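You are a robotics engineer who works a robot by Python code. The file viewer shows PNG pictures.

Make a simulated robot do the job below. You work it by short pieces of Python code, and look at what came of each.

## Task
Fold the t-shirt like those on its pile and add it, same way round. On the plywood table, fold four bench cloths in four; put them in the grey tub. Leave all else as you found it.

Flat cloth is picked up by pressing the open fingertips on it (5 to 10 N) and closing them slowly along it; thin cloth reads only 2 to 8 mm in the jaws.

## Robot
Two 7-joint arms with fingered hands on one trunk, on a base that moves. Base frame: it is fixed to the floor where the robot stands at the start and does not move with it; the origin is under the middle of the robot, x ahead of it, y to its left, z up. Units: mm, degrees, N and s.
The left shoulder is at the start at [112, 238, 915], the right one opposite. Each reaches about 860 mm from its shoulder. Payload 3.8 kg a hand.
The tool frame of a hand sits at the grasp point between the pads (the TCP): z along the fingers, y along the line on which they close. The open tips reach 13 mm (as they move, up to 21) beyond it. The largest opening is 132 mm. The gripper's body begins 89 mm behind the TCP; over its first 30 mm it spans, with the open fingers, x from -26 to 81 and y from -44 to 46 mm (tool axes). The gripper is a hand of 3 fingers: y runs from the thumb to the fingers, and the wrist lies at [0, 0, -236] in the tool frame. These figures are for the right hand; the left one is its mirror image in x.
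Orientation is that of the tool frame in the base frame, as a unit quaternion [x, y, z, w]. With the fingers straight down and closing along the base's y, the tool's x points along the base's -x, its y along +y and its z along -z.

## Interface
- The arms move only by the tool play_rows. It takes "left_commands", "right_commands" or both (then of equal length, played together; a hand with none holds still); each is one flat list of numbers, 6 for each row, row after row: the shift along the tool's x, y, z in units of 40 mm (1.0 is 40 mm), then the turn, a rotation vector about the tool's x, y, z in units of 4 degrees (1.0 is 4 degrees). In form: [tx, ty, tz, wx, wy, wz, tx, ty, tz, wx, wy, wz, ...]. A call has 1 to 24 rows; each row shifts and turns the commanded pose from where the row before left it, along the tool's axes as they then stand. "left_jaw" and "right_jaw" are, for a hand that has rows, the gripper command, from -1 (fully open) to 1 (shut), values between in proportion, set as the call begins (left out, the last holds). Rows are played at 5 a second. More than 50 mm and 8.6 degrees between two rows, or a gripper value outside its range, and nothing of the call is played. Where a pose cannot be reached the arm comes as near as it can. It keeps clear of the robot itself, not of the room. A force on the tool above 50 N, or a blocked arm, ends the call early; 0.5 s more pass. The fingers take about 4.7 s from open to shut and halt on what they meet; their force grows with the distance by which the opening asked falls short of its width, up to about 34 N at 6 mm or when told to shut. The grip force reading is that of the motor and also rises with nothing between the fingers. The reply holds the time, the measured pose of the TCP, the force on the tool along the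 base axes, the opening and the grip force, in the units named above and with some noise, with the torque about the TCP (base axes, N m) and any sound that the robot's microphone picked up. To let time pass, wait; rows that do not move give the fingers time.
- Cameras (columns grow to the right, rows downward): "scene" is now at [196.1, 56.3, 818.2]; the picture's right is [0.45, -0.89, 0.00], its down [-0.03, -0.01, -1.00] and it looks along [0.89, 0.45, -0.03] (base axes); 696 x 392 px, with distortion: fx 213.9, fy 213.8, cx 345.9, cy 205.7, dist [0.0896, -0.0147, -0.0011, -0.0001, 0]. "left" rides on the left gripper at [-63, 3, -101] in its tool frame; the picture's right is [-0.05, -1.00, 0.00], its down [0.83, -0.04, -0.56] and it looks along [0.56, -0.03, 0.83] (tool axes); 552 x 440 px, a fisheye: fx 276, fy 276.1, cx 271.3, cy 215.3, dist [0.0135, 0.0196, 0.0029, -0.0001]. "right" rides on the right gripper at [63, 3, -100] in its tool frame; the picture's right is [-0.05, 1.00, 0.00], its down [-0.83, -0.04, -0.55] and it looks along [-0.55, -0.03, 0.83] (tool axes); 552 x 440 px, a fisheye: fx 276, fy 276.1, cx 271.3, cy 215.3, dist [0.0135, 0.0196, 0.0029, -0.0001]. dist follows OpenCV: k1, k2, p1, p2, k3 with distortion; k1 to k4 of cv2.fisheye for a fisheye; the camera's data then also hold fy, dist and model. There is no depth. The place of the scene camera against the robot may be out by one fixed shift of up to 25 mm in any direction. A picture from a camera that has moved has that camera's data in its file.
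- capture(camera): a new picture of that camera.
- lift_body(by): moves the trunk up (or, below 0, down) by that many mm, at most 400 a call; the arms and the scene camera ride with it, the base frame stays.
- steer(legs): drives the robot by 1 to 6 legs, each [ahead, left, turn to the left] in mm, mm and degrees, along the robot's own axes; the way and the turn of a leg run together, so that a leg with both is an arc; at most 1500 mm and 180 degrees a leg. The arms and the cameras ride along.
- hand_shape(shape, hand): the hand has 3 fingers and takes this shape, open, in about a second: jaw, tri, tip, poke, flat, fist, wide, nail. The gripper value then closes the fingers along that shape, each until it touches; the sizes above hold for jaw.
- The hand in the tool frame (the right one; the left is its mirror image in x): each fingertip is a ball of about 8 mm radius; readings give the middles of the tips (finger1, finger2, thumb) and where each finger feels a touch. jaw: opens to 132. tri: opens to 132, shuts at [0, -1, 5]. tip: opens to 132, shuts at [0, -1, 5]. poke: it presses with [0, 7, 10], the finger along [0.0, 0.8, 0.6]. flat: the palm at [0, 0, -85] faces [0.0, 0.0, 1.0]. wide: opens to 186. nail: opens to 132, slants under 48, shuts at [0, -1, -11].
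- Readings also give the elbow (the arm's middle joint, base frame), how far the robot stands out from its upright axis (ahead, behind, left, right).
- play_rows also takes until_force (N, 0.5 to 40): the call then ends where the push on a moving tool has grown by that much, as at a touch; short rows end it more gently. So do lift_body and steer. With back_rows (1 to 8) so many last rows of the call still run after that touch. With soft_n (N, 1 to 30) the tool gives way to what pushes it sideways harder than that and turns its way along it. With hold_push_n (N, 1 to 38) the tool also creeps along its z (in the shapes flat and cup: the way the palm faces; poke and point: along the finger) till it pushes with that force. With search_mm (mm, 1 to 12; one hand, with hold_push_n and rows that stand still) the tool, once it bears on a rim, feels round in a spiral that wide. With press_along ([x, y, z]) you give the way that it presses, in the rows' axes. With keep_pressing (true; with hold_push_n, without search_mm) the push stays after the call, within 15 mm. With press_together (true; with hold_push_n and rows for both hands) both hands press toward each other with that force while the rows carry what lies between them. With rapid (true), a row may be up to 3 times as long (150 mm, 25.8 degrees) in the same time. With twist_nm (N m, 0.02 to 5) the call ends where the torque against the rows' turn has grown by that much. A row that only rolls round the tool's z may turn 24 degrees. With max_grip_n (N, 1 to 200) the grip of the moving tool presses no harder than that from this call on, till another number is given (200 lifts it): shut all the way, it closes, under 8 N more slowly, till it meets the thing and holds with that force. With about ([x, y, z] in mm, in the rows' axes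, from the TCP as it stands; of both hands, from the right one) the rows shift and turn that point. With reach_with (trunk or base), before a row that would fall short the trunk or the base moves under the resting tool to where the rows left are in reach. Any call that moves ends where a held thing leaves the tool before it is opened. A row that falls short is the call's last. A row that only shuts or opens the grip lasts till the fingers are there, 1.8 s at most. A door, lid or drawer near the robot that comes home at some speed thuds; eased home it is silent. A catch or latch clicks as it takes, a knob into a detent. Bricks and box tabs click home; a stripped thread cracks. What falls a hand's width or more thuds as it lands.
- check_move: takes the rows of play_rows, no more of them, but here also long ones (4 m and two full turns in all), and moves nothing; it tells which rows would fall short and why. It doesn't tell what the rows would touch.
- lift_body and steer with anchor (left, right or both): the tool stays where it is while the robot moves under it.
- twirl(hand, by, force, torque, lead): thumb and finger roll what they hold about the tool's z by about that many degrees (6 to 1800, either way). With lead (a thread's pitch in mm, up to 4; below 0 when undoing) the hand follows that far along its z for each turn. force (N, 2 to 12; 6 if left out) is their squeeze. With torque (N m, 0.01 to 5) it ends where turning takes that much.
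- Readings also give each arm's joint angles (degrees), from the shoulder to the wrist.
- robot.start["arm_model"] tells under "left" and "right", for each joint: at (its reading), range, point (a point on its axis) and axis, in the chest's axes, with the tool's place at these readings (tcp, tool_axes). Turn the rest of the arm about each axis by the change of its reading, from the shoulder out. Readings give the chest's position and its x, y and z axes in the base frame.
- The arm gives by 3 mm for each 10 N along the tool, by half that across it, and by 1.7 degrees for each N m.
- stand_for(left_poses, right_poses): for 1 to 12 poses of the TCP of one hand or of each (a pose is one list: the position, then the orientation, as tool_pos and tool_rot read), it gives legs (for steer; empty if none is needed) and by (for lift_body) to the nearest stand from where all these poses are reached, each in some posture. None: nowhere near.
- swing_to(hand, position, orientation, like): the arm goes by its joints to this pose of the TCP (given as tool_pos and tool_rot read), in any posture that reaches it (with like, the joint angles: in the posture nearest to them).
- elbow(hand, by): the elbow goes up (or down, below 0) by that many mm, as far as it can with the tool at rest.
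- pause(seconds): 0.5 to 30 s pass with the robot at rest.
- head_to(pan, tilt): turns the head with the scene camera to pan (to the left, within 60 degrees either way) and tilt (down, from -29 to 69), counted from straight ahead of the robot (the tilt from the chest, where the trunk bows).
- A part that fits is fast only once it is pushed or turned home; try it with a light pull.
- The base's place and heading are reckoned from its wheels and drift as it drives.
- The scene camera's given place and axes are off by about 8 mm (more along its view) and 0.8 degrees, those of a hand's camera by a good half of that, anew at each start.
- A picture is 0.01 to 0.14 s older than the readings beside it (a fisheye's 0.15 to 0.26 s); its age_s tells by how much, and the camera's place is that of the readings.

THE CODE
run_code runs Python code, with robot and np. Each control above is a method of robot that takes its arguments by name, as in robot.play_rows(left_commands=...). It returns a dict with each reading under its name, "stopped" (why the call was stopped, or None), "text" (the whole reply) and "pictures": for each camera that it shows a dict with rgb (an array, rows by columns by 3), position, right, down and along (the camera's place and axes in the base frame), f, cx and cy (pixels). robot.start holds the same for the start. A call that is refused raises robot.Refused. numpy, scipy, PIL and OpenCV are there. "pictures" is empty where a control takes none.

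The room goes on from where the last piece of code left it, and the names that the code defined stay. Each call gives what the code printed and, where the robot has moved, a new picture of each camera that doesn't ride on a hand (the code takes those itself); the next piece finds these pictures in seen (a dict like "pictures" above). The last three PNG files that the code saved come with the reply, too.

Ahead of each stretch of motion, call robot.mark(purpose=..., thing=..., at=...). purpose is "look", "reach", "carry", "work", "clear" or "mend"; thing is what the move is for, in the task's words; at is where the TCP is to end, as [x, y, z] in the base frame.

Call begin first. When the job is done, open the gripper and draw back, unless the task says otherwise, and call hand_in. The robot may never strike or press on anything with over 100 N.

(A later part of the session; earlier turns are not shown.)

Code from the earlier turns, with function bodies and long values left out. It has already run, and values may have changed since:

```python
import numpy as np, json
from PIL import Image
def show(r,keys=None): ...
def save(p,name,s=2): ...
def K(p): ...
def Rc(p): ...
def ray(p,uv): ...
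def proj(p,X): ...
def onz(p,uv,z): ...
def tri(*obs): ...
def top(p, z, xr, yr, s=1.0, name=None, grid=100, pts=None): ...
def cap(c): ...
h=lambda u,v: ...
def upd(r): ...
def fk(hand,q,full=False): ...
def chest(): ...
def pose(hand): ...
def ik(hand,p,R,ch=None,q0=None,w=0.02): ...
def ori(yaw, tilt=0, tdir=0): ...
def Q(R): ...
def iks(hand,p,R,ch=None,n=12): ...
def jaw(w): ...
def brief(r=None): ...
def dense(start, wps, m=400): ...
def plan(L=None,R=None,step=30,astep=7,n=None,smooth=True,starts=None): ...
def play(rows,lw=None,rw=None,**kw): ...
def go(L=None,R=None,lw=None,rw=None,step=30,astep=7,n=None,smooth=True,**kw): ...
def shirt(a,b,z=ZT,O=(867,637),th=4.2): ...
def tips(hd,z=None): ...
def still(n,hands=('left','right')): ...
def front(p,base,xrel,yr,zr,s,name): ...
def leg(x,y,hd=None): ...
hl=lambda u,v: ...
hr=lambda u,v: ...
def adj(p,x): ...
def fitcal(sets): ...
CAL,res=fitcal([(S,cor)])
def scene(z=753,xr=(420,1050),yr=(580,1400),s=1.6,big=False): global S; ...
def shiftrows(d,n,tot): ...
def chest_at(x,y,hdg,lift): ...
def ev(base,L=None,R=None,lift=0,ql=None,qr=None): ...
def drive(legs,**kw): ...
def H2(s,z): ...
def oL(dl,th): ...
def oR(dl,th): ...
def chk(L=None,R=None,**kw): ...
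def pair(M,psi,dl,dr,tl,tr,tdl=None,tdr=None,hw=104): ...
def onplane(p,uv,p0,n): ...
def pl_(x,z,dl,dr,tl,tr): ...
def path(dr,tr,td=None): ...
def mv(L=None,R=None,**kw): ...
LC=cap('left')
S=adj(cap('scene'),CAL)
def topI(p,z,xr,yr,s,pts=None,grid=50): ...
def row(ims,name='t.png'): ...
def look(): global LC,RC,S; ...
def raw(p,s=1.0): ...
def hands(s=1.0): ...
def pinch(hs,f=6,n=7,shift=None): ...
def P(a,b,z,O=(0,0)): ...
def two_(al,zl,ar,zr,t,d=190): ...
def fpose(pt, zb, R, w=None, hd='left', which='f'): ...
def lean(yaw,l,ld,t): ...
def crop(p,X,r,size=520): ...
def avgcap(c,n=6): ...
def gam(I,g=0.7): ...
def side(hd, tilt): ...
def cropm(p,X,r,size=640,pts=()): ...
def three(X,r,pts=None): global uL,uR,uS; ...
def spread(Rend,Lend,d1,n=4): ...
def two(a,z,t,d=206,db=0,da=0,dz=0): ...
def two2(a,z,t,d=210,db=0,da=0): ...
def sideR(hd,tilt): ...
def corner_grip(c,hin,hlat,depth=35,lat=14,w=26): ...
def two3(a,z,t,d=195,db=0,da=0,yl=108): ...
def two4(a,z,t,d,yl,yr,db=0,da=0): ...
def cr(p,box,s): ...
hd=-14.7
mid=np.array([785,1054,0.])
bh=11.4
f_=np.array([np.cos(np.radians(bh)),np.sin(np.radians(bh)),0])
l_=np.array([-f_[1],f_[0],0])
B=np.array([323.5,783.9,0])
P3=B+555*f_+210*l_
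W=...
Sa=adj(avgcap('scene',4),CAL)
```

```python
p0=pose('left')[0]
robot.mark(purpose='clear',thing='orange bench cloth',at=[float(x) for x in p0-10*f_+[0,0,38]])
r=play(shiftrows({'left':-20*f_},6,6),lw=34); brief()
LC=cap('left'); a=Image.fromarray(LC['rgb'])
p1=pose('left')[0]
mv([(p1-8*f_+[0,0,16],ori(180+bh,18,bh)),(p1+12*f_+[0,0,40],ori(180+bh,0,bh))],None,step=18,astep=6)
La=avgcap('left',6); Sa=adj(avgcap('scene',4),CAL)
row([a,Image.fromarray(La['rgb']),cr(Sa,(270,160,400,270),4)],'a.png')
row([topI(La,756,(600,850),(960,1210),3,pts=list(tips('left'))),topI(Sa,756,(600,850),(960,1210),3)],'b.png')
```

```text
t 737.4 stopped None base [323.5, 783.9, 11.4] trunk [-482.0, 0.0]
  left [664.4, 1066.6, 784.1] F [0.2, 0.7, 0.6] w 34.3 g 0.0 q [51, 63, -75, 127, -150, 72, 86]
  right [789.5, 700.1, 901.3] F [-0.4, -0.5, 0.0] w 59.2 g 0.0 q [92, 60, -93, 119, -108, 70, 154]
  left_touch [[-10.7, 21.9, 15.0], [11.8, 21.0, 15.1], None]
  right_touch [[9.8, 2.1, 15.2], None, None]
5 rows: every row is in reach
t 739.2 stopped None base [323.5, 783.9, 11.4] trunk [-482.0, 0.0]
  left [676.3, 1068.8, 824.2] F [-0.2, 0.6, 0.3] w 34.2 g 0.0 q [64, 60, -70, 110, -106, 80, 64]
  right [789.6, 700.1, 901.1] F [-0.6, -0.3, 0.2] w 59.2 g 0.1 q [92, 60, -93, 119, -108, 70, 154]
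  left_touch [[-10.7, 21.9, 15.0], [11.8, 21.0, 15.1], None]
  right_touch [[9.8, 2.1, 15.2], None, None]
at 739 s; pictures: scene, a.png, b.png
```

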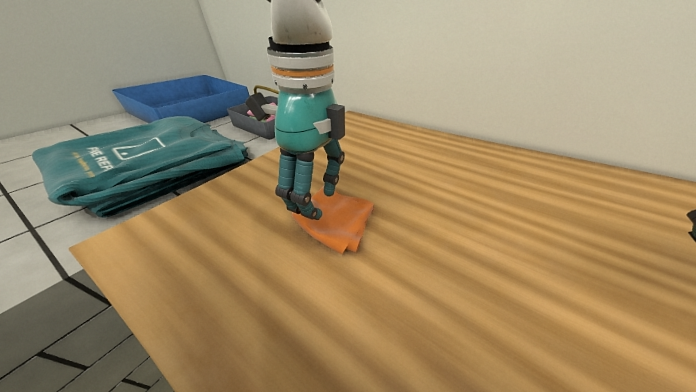

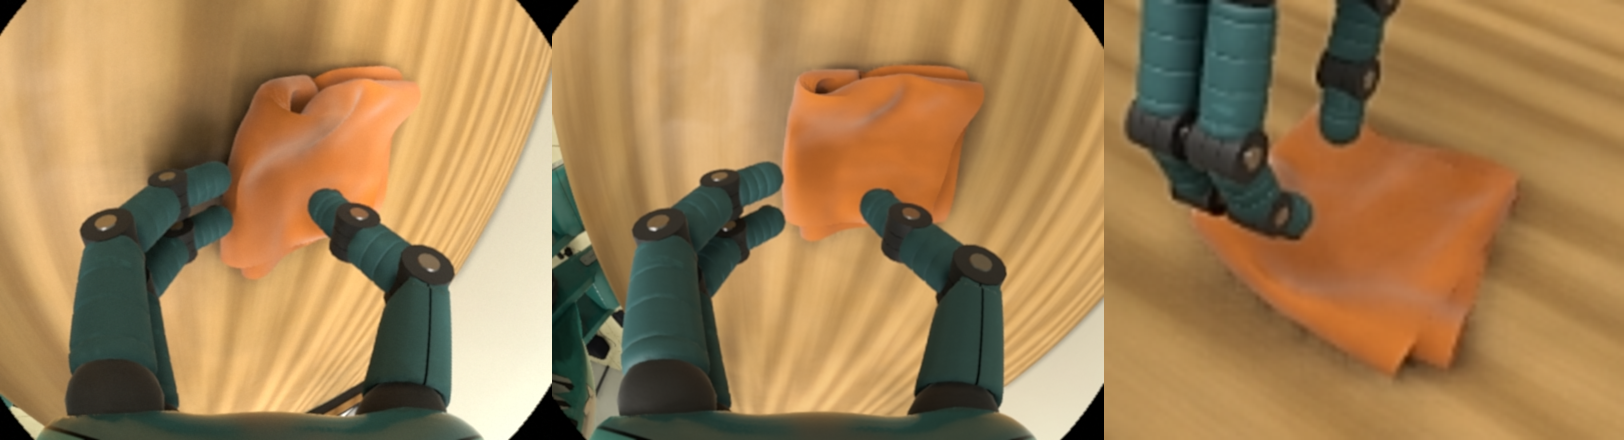

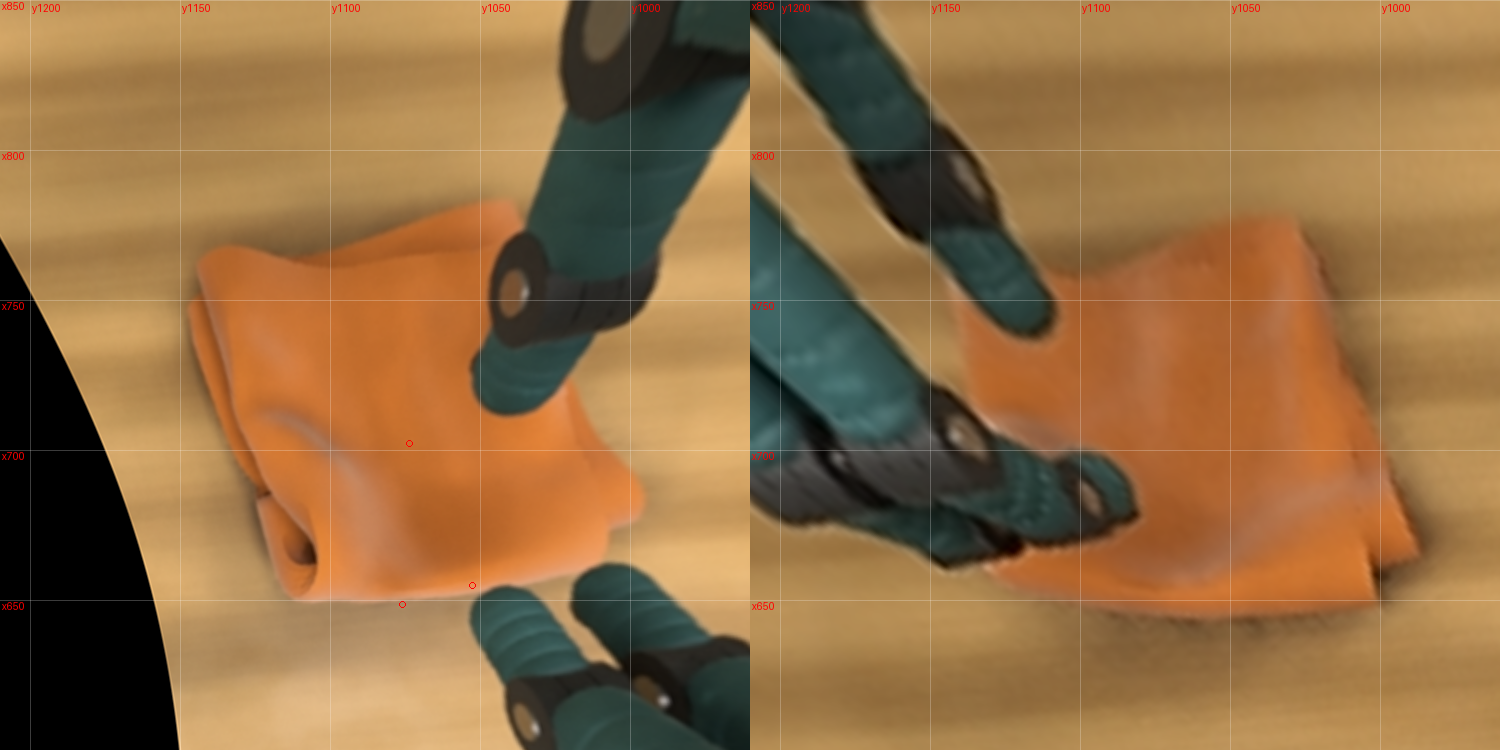

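```python
La=avgcap('left',10); Sa=adj(avgcap('scene',10),CAL); Ra=avgcap('right',8)
cr(La,(215,50,450,255),5).save('a.png')
cr(Sa,(285,175,385,265),10).save('b.png')
Image.fromarray(Ra['rgb']).resize((1104,880)).save('c.png')
```

```text
at 739 s; pictures: a.png, b.png, c.png
```

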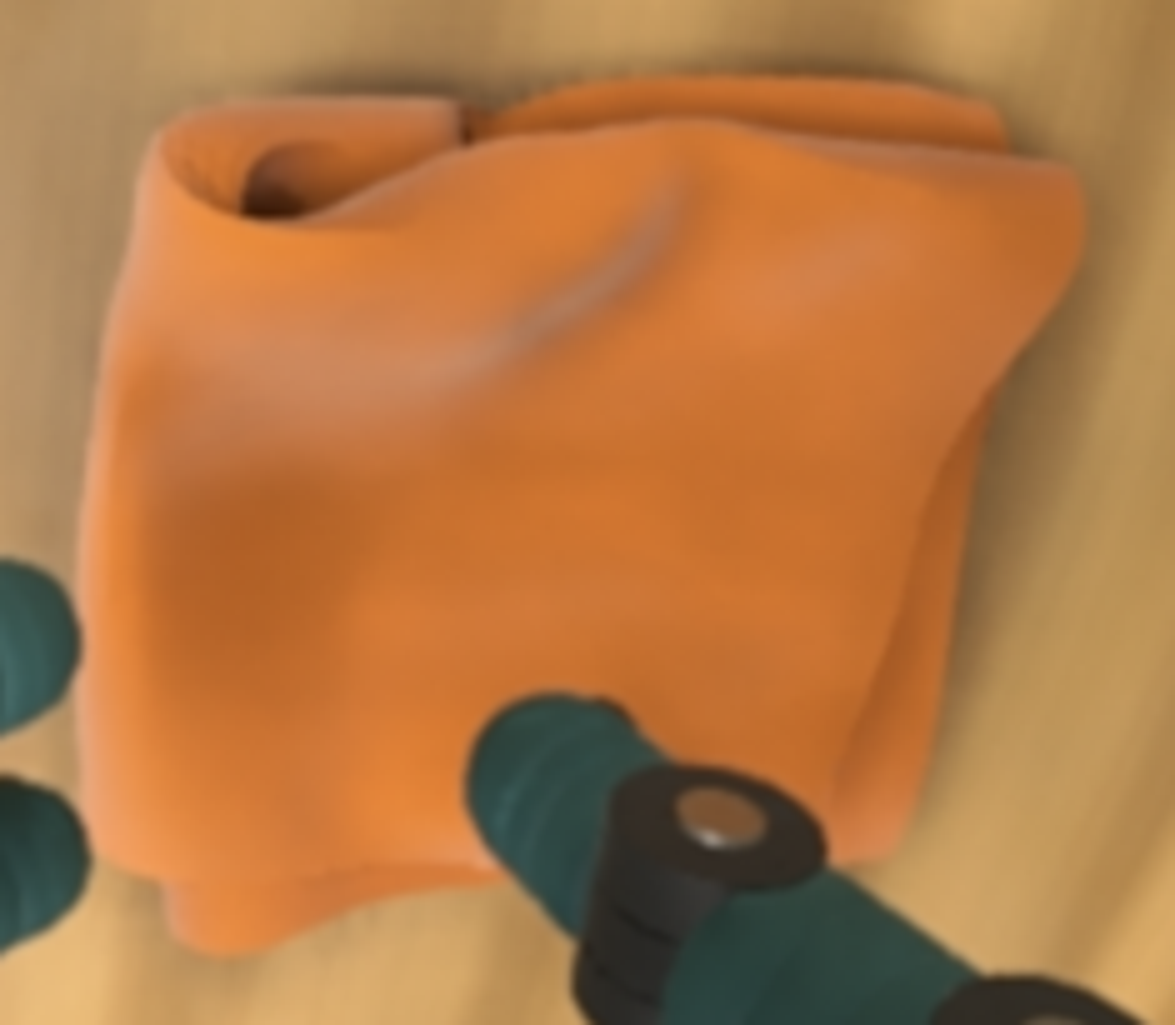

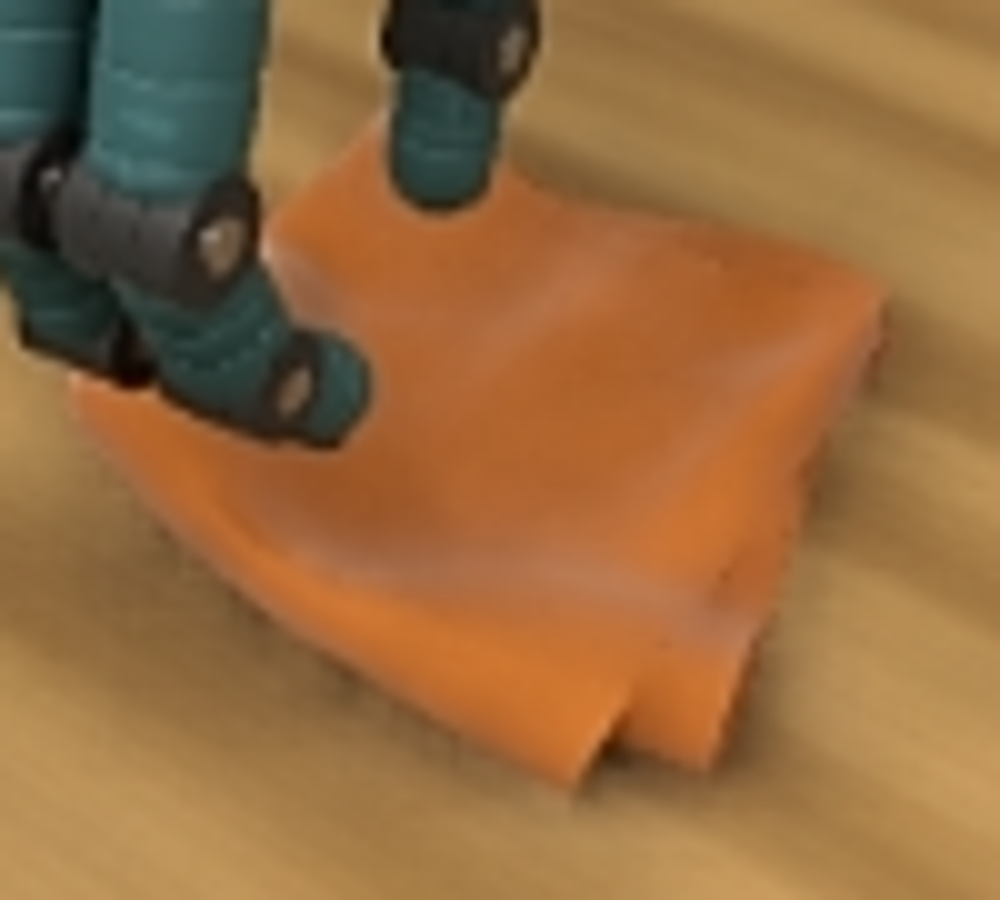

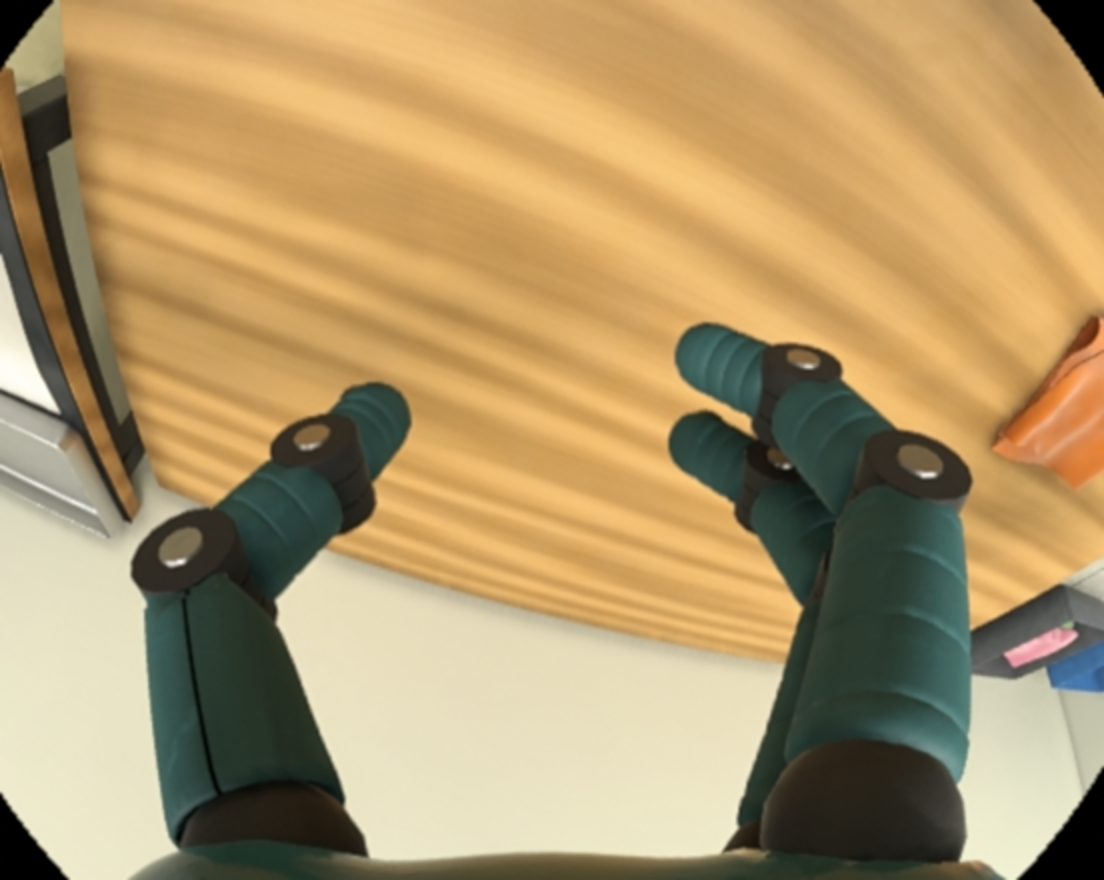

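```python
robot.mark(purpose='reach',thing='orange bench cloth',at=[667,1063,765])
mv([(np.array([667,1063,800.]),ori(190,0,bh)),(np.array([667,1063,770.]),ori(190,0,bh))],None,step=20)
LC=cap('left'); a=Image.fromarray(LC['rgb'])
pinch(('left',),f=7,n=8)
LC=cap('left'); Sa=adj(avgcap('scene',4),CAL)
row([a,Image.fromarray(LC['rgb']),cr(Sa,(270,170,400,280),4)],'a.png')
```

```text
3 rows: every row is in reach
t 740.3 stopped None base [323.5, 783.9, 11.4] trunk [-482.0, 0.0]
  left [667.2, 1062.2, 769.8] F [0.0, 0.6, 0.6] w 34.2 g 0.1 q [60, 56, -73, 108, -112, 76, 64]
  right [789.6, 700.1, 901.4] F [-0.3, -0.7, 0.4] w 59.2 g 0.1 q [92, 60, -93, 119, -108, 70, 154]
  left_touch [[-10.7, 21.9, 15.0], [11.8, 21.0, 15.1], None]
  right_touch [[9.8, 2.1, 15.2], None, None]
touch [('left', 763.9, 7.8)]
t 745.4 stopped None base [323.5, 783.9, 11.4] trunk [-482.0, 0.0]
  left [667.5, 1062.3, 763.3] F [1.1, 0.5, 5.6] w 3.8 g 33.9 q [59, 56, -73, 107, -113, 75, 64]
  right [789.5, 700.0, 901.0] F [-0.3, -0.4, -0.1] w 59.2 g 0.0 q [92, 60, -93, 119, -108, 70, 154]
  left_touch [[-10.7, 21.9, 15.0], [11.8, 21.0, 15.1], None]
  right_touch [[9.8, 2.1, 15.2], None, None]
at 745 s; pictures: scene, a.png
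```

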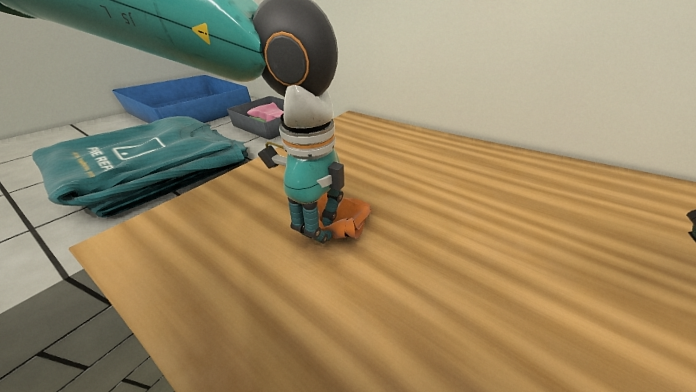

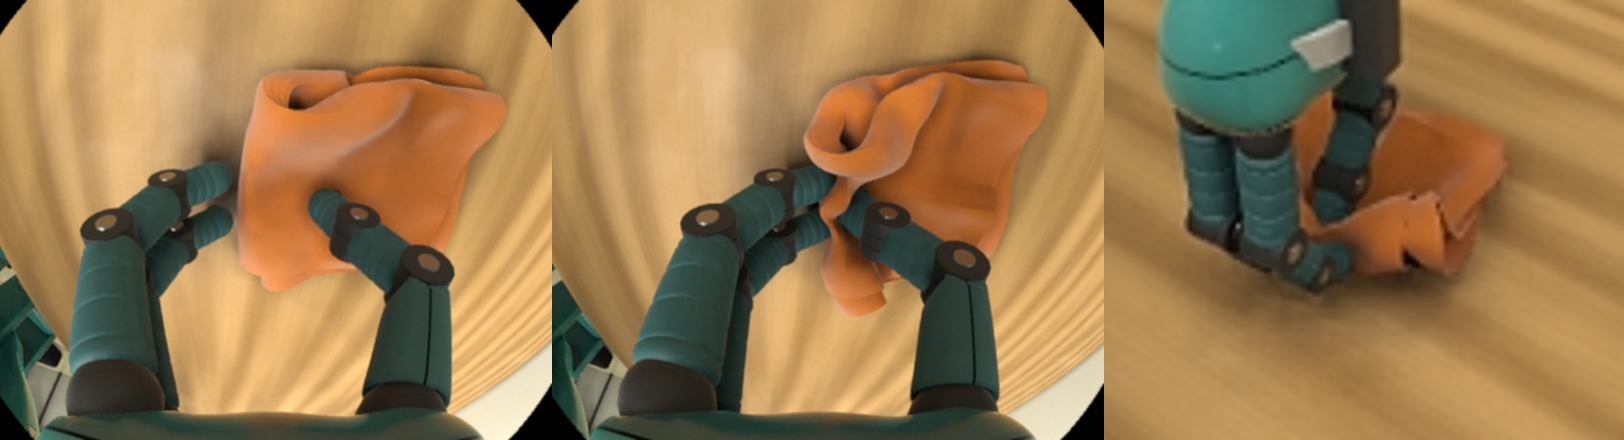

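```python
robot.mark(purpose='carry',thing='orange bench cloth',at=[770,1090,910])
mv([(np.array([690,1067,830.]),ori(190,10,bh)),(np.array([770,1090,910.]),ori(192,28,bh))],None,step=20)
LC=cap('left'); Sa=adj(avgcap('scene',4),CAL)
row([Image.fromarray(LC['rgb']),cr(Sa,(270,70,420,200),4)],'a.png')
print(leg(308,1026,3.5))
```

```text
10 rows: every row is in reach
t 748.1 stopped None base [323.5, 783.9, 11.4] trunk [-481.0, 1.0]
  left [770.2, 1090.2, 906.7] F [0.2, 0.6, 0.6] w 3.7 g 34.1 q [67, 64, -65, 117, -127, 74, 72]
  right [789.5, 700.1, 901.2] F [-0.1, -0.8, 0.0] w 59.2 g 0.0 q [92, 60, -93, 119, -108, 70, 154]
  left_touch [[-10.7, 21.9, 15.0], [11.8, 21.0, 15.1], None]
  right_touch [[9.8, 2.1, 15.2], None, None]
[16.034457843064708, 242.25788538834735, -7.9]
at 749 s; pictures: scene, a.png
```

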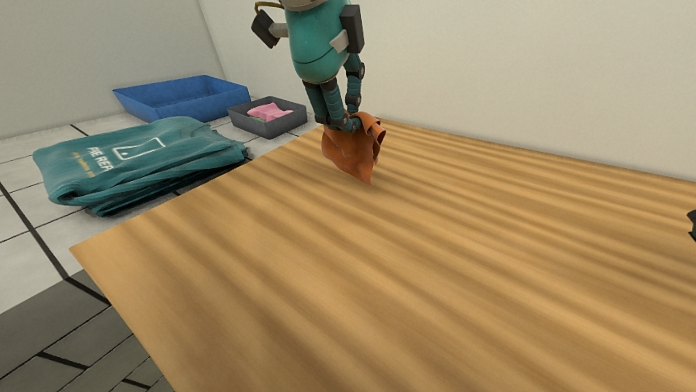

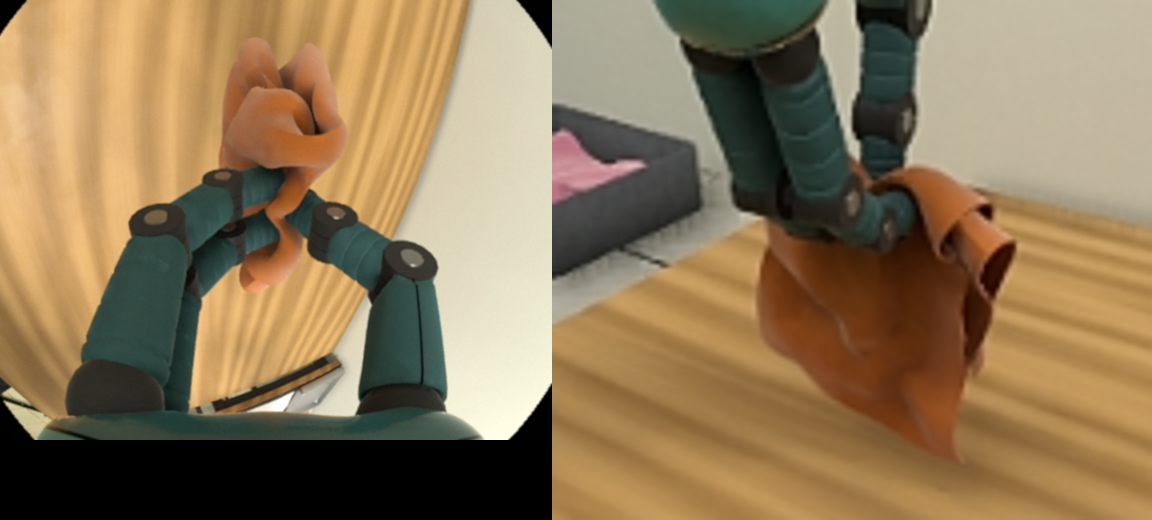

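```python
robot.mark(purpose='carry',thing='orange bench cloth',at=[1000,1622,890])
drive([leg(308,1026,3.5)])
r=upd(robot.lift_body(by=-80,anchor='both')); brief()
r=upd(robot.head_to(pan=35,tilt=22)); brief()
W=[(np.array([890,1450,920.]),ori(187,34,15)),(np.array([1000,1622,892.]),ori(186,42,15))]
print(chk(W,None,step=28))
look()
Image.fromarray(S['rgb']).resize((1392,784)).save('a.png')
```

```text
t 752.0 stopped None base [307.5, 1030.5, 2.7] trunk [-481.0, 0.0]
  left [797.2, 1265.9, 906.1] F [0.5, 0.6, 0.4] w 3.6 g 33.8 q [67, 64, -65, 117, -127, 74, 72]
  right [757.0, 877.3, 901.3] F [-0.5, -0.2, -0.1] w 59.2 g 0.1 q [92, 60, -93, 119, -108, 70, 154]
  left_touch [[-10.7, 21.9, 15.0], [11.8, 21.0, 15.1], None]
  right_touch [[9.8, 2.1, 15.2], None, None]
t 754.2 stopped None base [307.4, 1030.0, 2.7] trunk [-401.0, 80.0]
  left [797.0, 1264.5, 907.7] F [0.8, 0.7, 0.3] w 3.6 g 34.0 q [84, 76, -52, 131, -116, 86, 75]
  right [757.1, 875.8, 902.1] F [-0.2, -0.6, 0.1] w 59.2 g 0.0 q [112, 73, -81, 132, -98, 82, 157]
  left_touch [[-10.7, 21.9, 15.0], [11.8, 21.0, 15.1], None]
  right_touch [[9.8, 2.1, 15.2], None, None]
t 755.5 stopped None base [307.4, 1030.0, 2.7] trunk [-401.0, 80.0]
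  left [797.0, 1264.4, 906.7] F [0.6, 0.8, 0.6] w 3.6 g 34.3 q [84, 76, -52, 131, -116, 86, 75]
  right [757.1, 875.8, 901.2] F [-0.2, -0.5, 0.1] w 59.2 g 0.0 q [112, 73, -81, 132, -98, 82, 157]
  left_touch [[-10.7, 21.9, 15.0], [11.8, 21.0, 15.1], None]
  right_touch [[9.8, 2.1, 15.2], None, None]
15 rows: every row is in reach
True
at 756 s; pictures: scene, a.png
```

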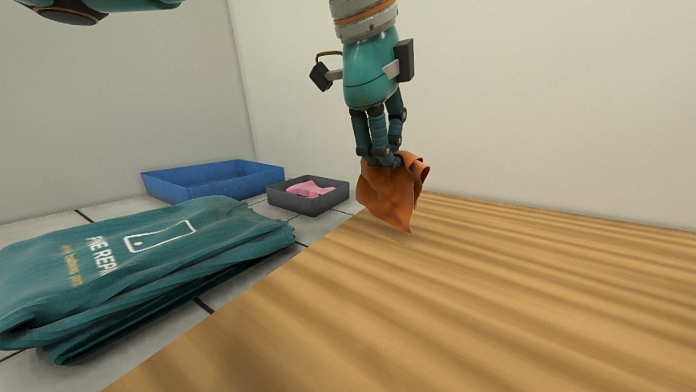

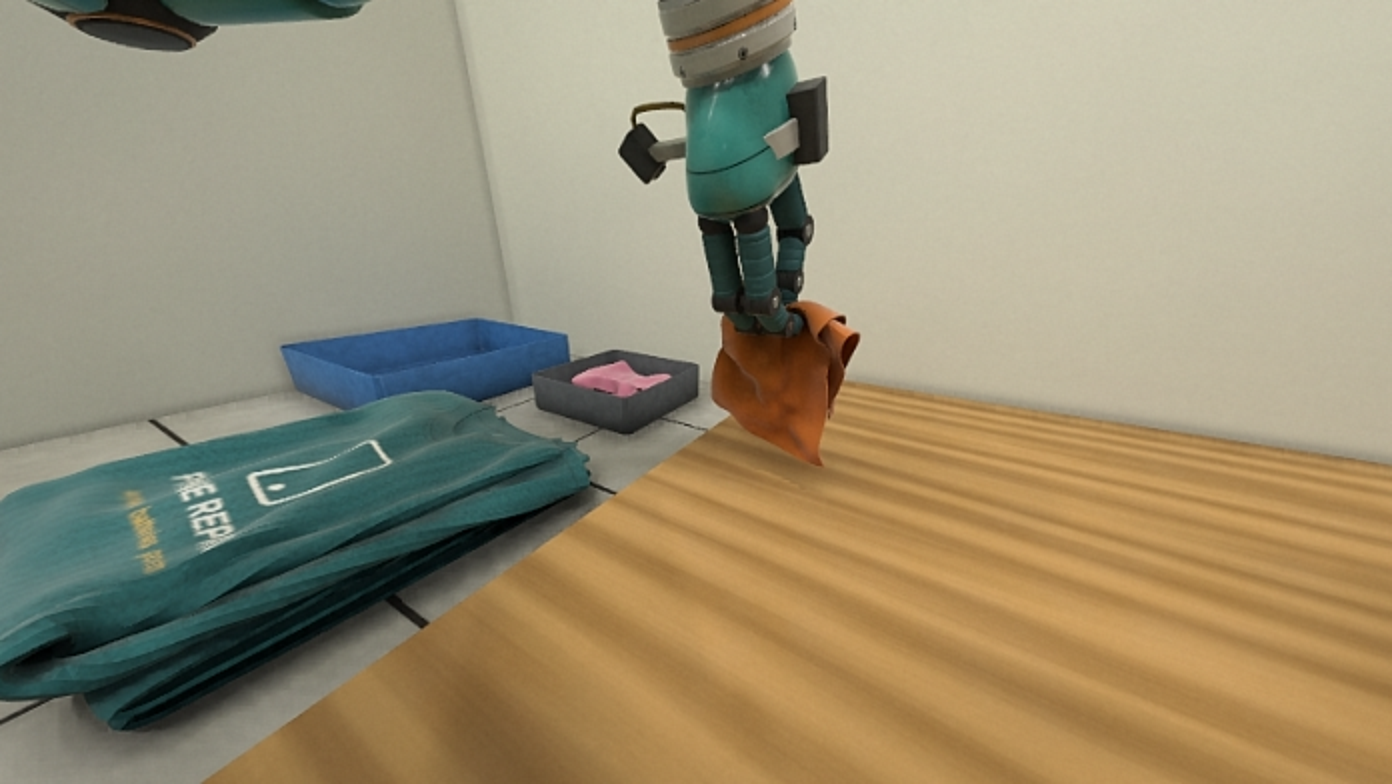

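```python
mv(W,None,step=28)
La=avgcap('left',6); Sa=adj(avgcap('scene',6),CAL)
row([Image.fromarray(La['rgb']).resize((828,660)),cr(Sa,(240,100,380,230),5)],'a.png')
row([topI(La,745,(820,1130),(1470,1790),2.4),topI(Sa,747,(820,1130),(1470,1790),2.4)],'b.png')
```

```text
15 rows: every row is in reach
t 759.0 stopped None base [307.4, 1030.0, 2.7] trunk [-401.0, 80.0]
  left [999.5, 1622.3, 891.6] F [0.7, 1.1, 1.1] w 3.6 g 34.1 q [77, 76, -49, 59, -105, 48, 8]
  right [757.1, 875.8, 901.1] F [-0.4, -0.7, 0.3] w 59.2 g 0.1 q [112, 73, -82, 132, -99, 82, 157]
  left_touch [[-10.7, 21.9, 15.0], [11.8, 21.0, 15.1], None]
  right_touch [[9.8, 2.1, 15.2], None, None]
at 759 s; pictures: scene, a.png, b.png
```

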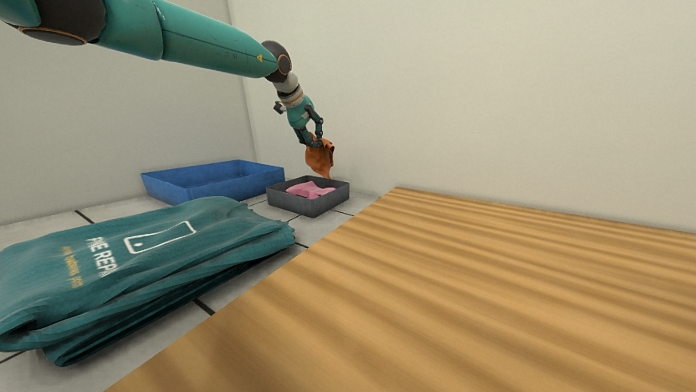

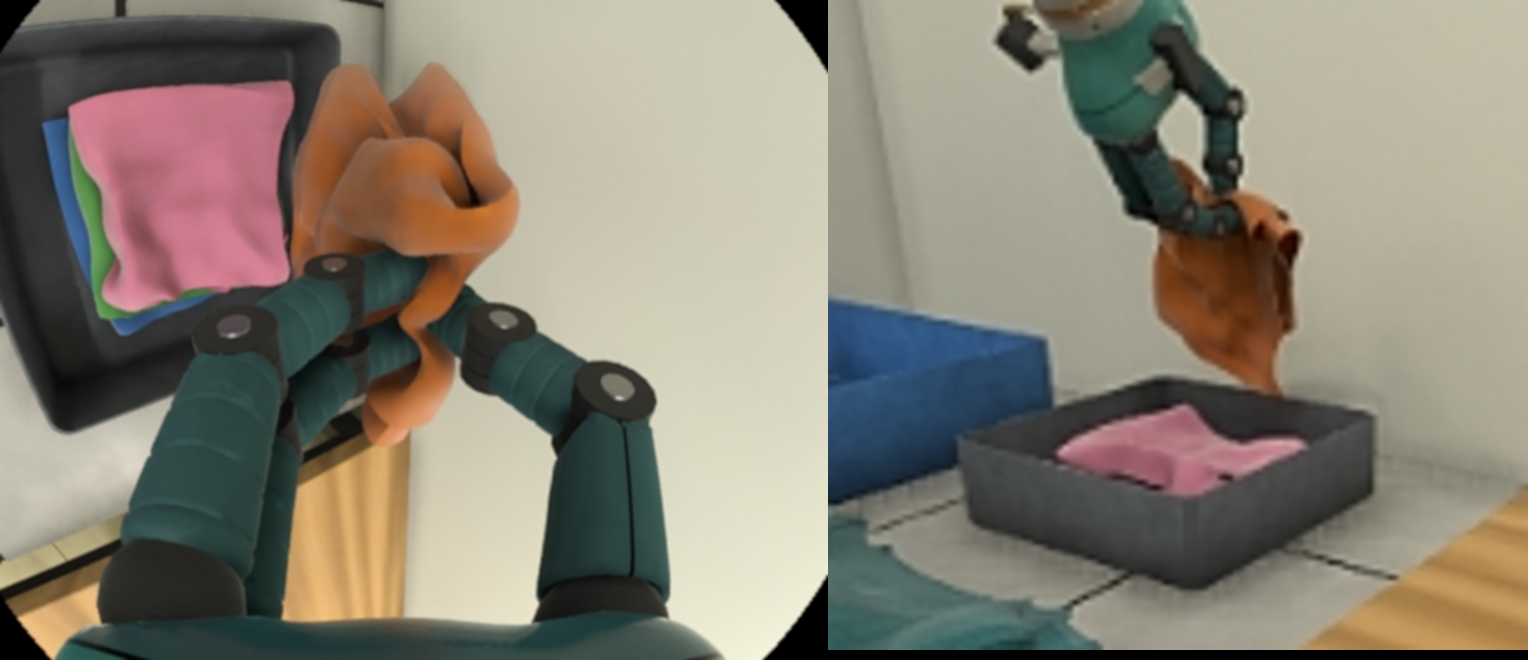

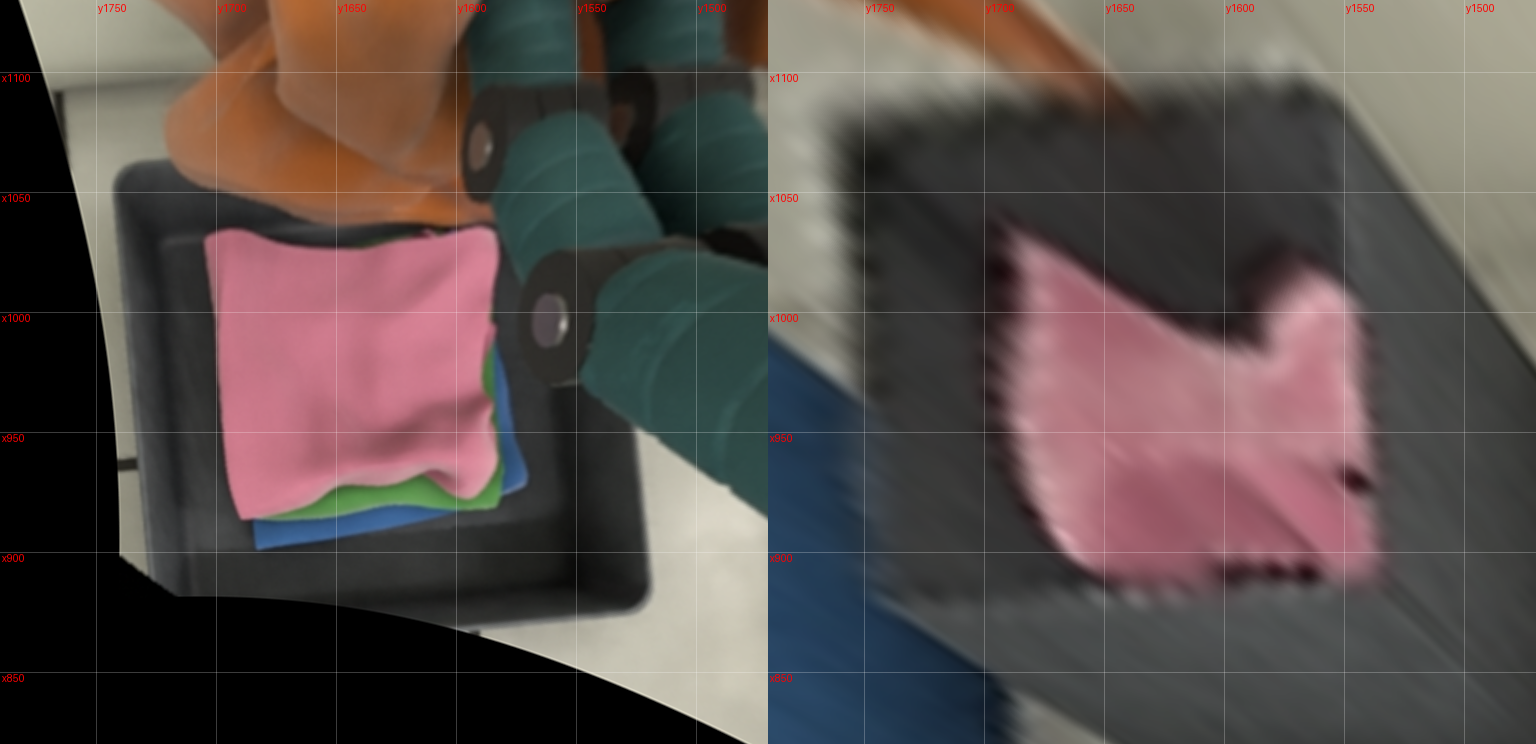

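```python
W=[(np.array([998,1636,846.]),ori(186,42,12)),(np.array([968,1634,803.]),ori(186,38,10)),(np.array([936,1632,777.]),ori(186,32,8))]
robot.mark(purpose='carry',thing='orange bench cloth',at=[936,1632,777])
mv(W,None,step=13,astep=4)
La=avgcap('left',6); Sa=adj(avgcap('scene',6),CAL)
row([Image.fromarray(La['rgb']).resize((828,660)),cr(Sa,(240,100,380,230),5)],'a.png')
row([topI(La,750,(820,1130),(1470,1790),2.4)],'b.png')
```

```text
11 rows: every row is in reach
t 762.6 stopped None base [307.4, 1030.0, 2.7] trunk [-401.0, 80.0]
  left [938.0, 1631.6, 777.1] F [0.3, 0.6, 0.8] w 3.6 g 34.1 q [65, 75, -48, 56, -93, 46, -2]
  right [757.1, 875.8, 901.0] F [-0.4, -0.5, 0.5] w 59.2 g 0.1 q [112, 73, -82, 132, -99, 82, 157]
  left_touch [[-10.7, 21.9, 15.0], [11.8, 21.0, 15.1], None]
  right_touch [[9.8, 2.1, 15.2], None, None]
at 763 s; pictures: scene, a.png, b.png
```

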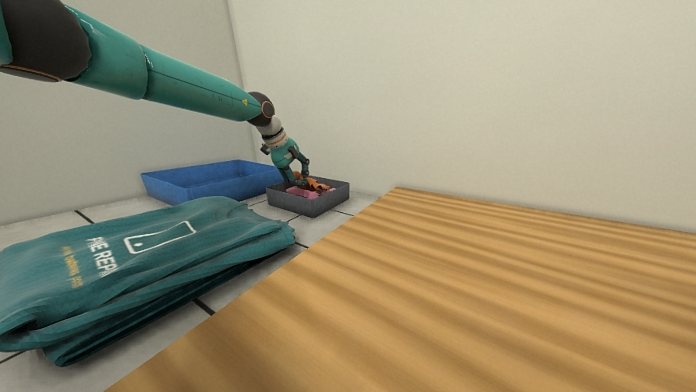

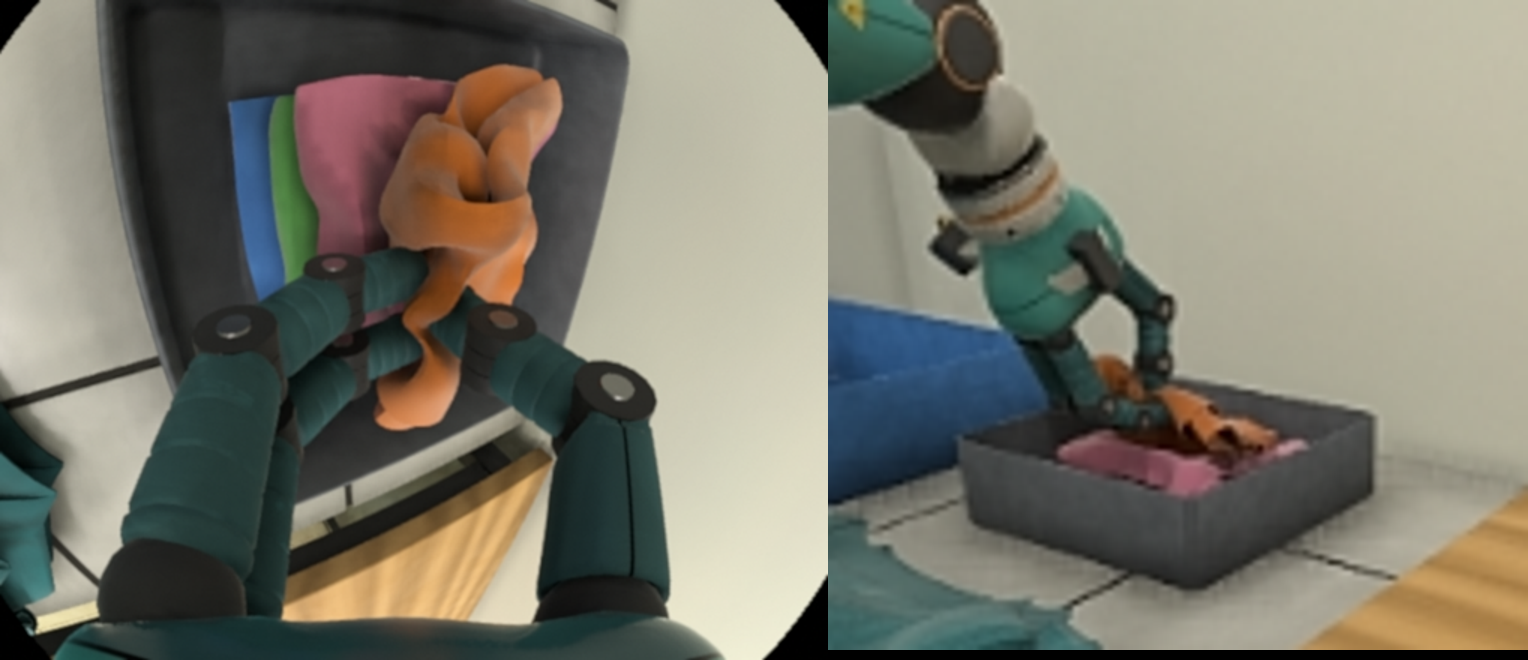

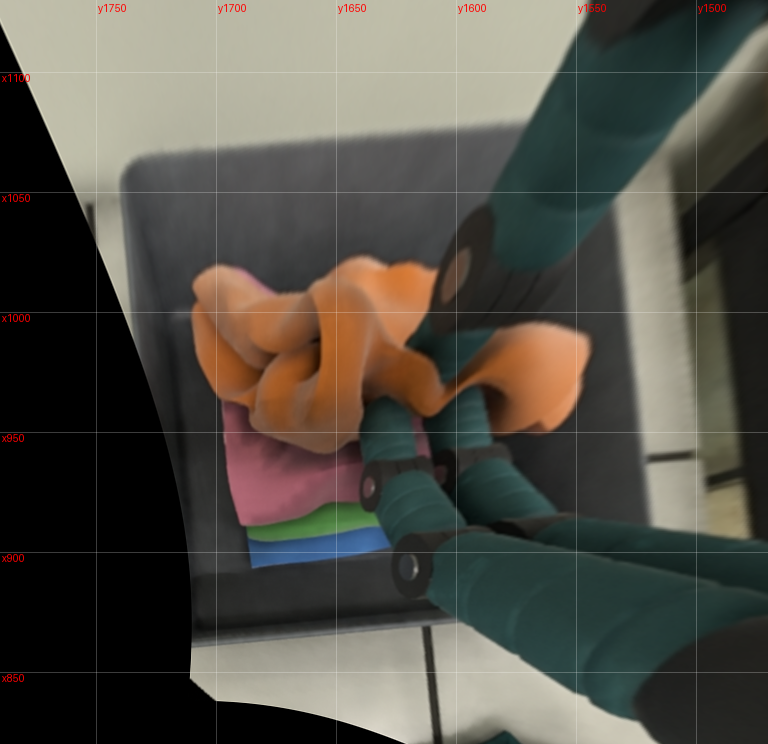

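```python
robot.mark(purpose='clear',thing='orange bench cloth',at=[915,1605,880])
f2=np.array([np.cos(np.radians(6)),np.sin(np.radians(6)),0])
r=play(shiftrows({'left':-12*f2+[0,0,2]},6,6),lw=34); brief()
LC=cap('left'); a=Image.fromarray(LC['rgb']); S=adj(cap('scene'),CAL)
row([a.resize((828,660)),cr(S,(240,100,380,230),5)],'a.png')
```

```text
t 764.1 stopped None base [307.4, 1030.0, 2.7] trunk [-401.0, 80.0]
  left [925.7, 1631.1, 779.7] F [0.4, 0.7, 0.9] w 34.6 g 0.1 q [63, 78, -47, 61, -93, 45, 1]
  right [757.1, 875.8, 901.0] F [-0.2, -0.3, 0.3] w 59.2 g 0.0 q [112, 73, -82, 132, -99, 82, 157]
  left_touch [[-10.7, 21.9, 15.0], [11.8, 21.0, 15.1], None]
  right_touch [[9.8, 2.1, 15.2], None, None]
at 764 s; pictures: scene, a.png
```

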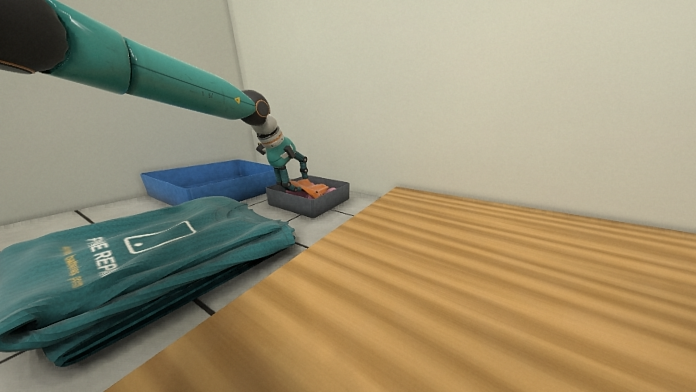

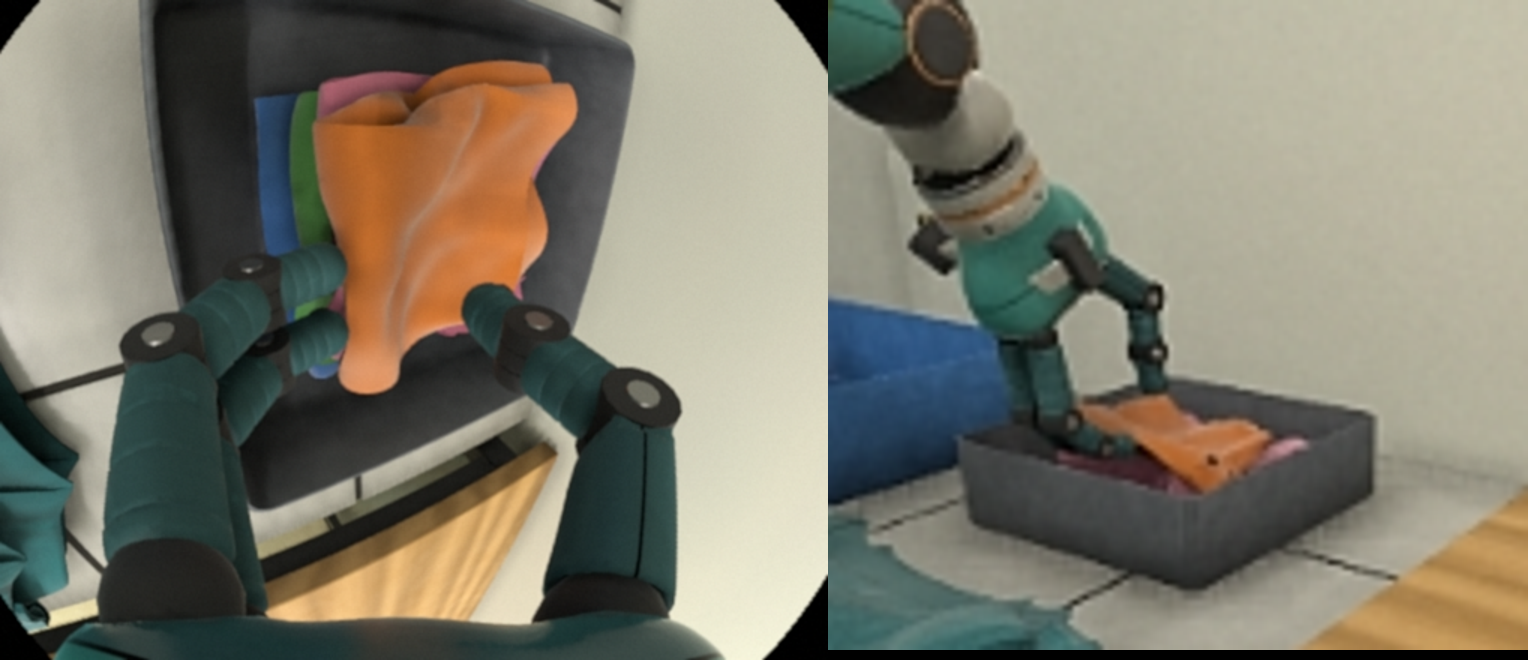

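```python
W=[(np.array([908,1629,790.]),ori(186,32,8)),(np.array([898,1622,820.]),ori(186,30,8)),(np.array([915,1605,880.]),ori(186,25,12))]
mv(W,None,step=14,astep=4)
La=avgcap('left',8); Sa=adj(avgcap('scene',8),CAL)
row([Image.fromarray(La['rgb']).resize((828,660)),cr(Sa,(255,155,365,230),7)],'a.png')
row([topI(La,750,(820,1130),(1470,1790),2.8)],'b.png')
```

```text
9 rows: every row is in reach
t 766.3 stopped None base [307.4, 1030.0, 2.7] trunk [-401.0, 80.0]
  left [915.1, 1604.3, 880.2] F [0.4, 0.8, 0.8] w 34.6 g 0.0 q [73, 84, -47, 69, -96, 65, 8]
  right [757.2, 875.7, 900.9] F [-0.2, -0.6, 0.3] w 59.2 g 0.0 q [112, 73, -82, 132, -99, 82, 157]
  left_touch [[-10.7, 21.9, 15.0], [11.8, 21.0, 15.1], None]
  right_touch [[9.8, 2.1, 15.2], None, None]
at 766 s; pictures: scene, a.png, b.png
```

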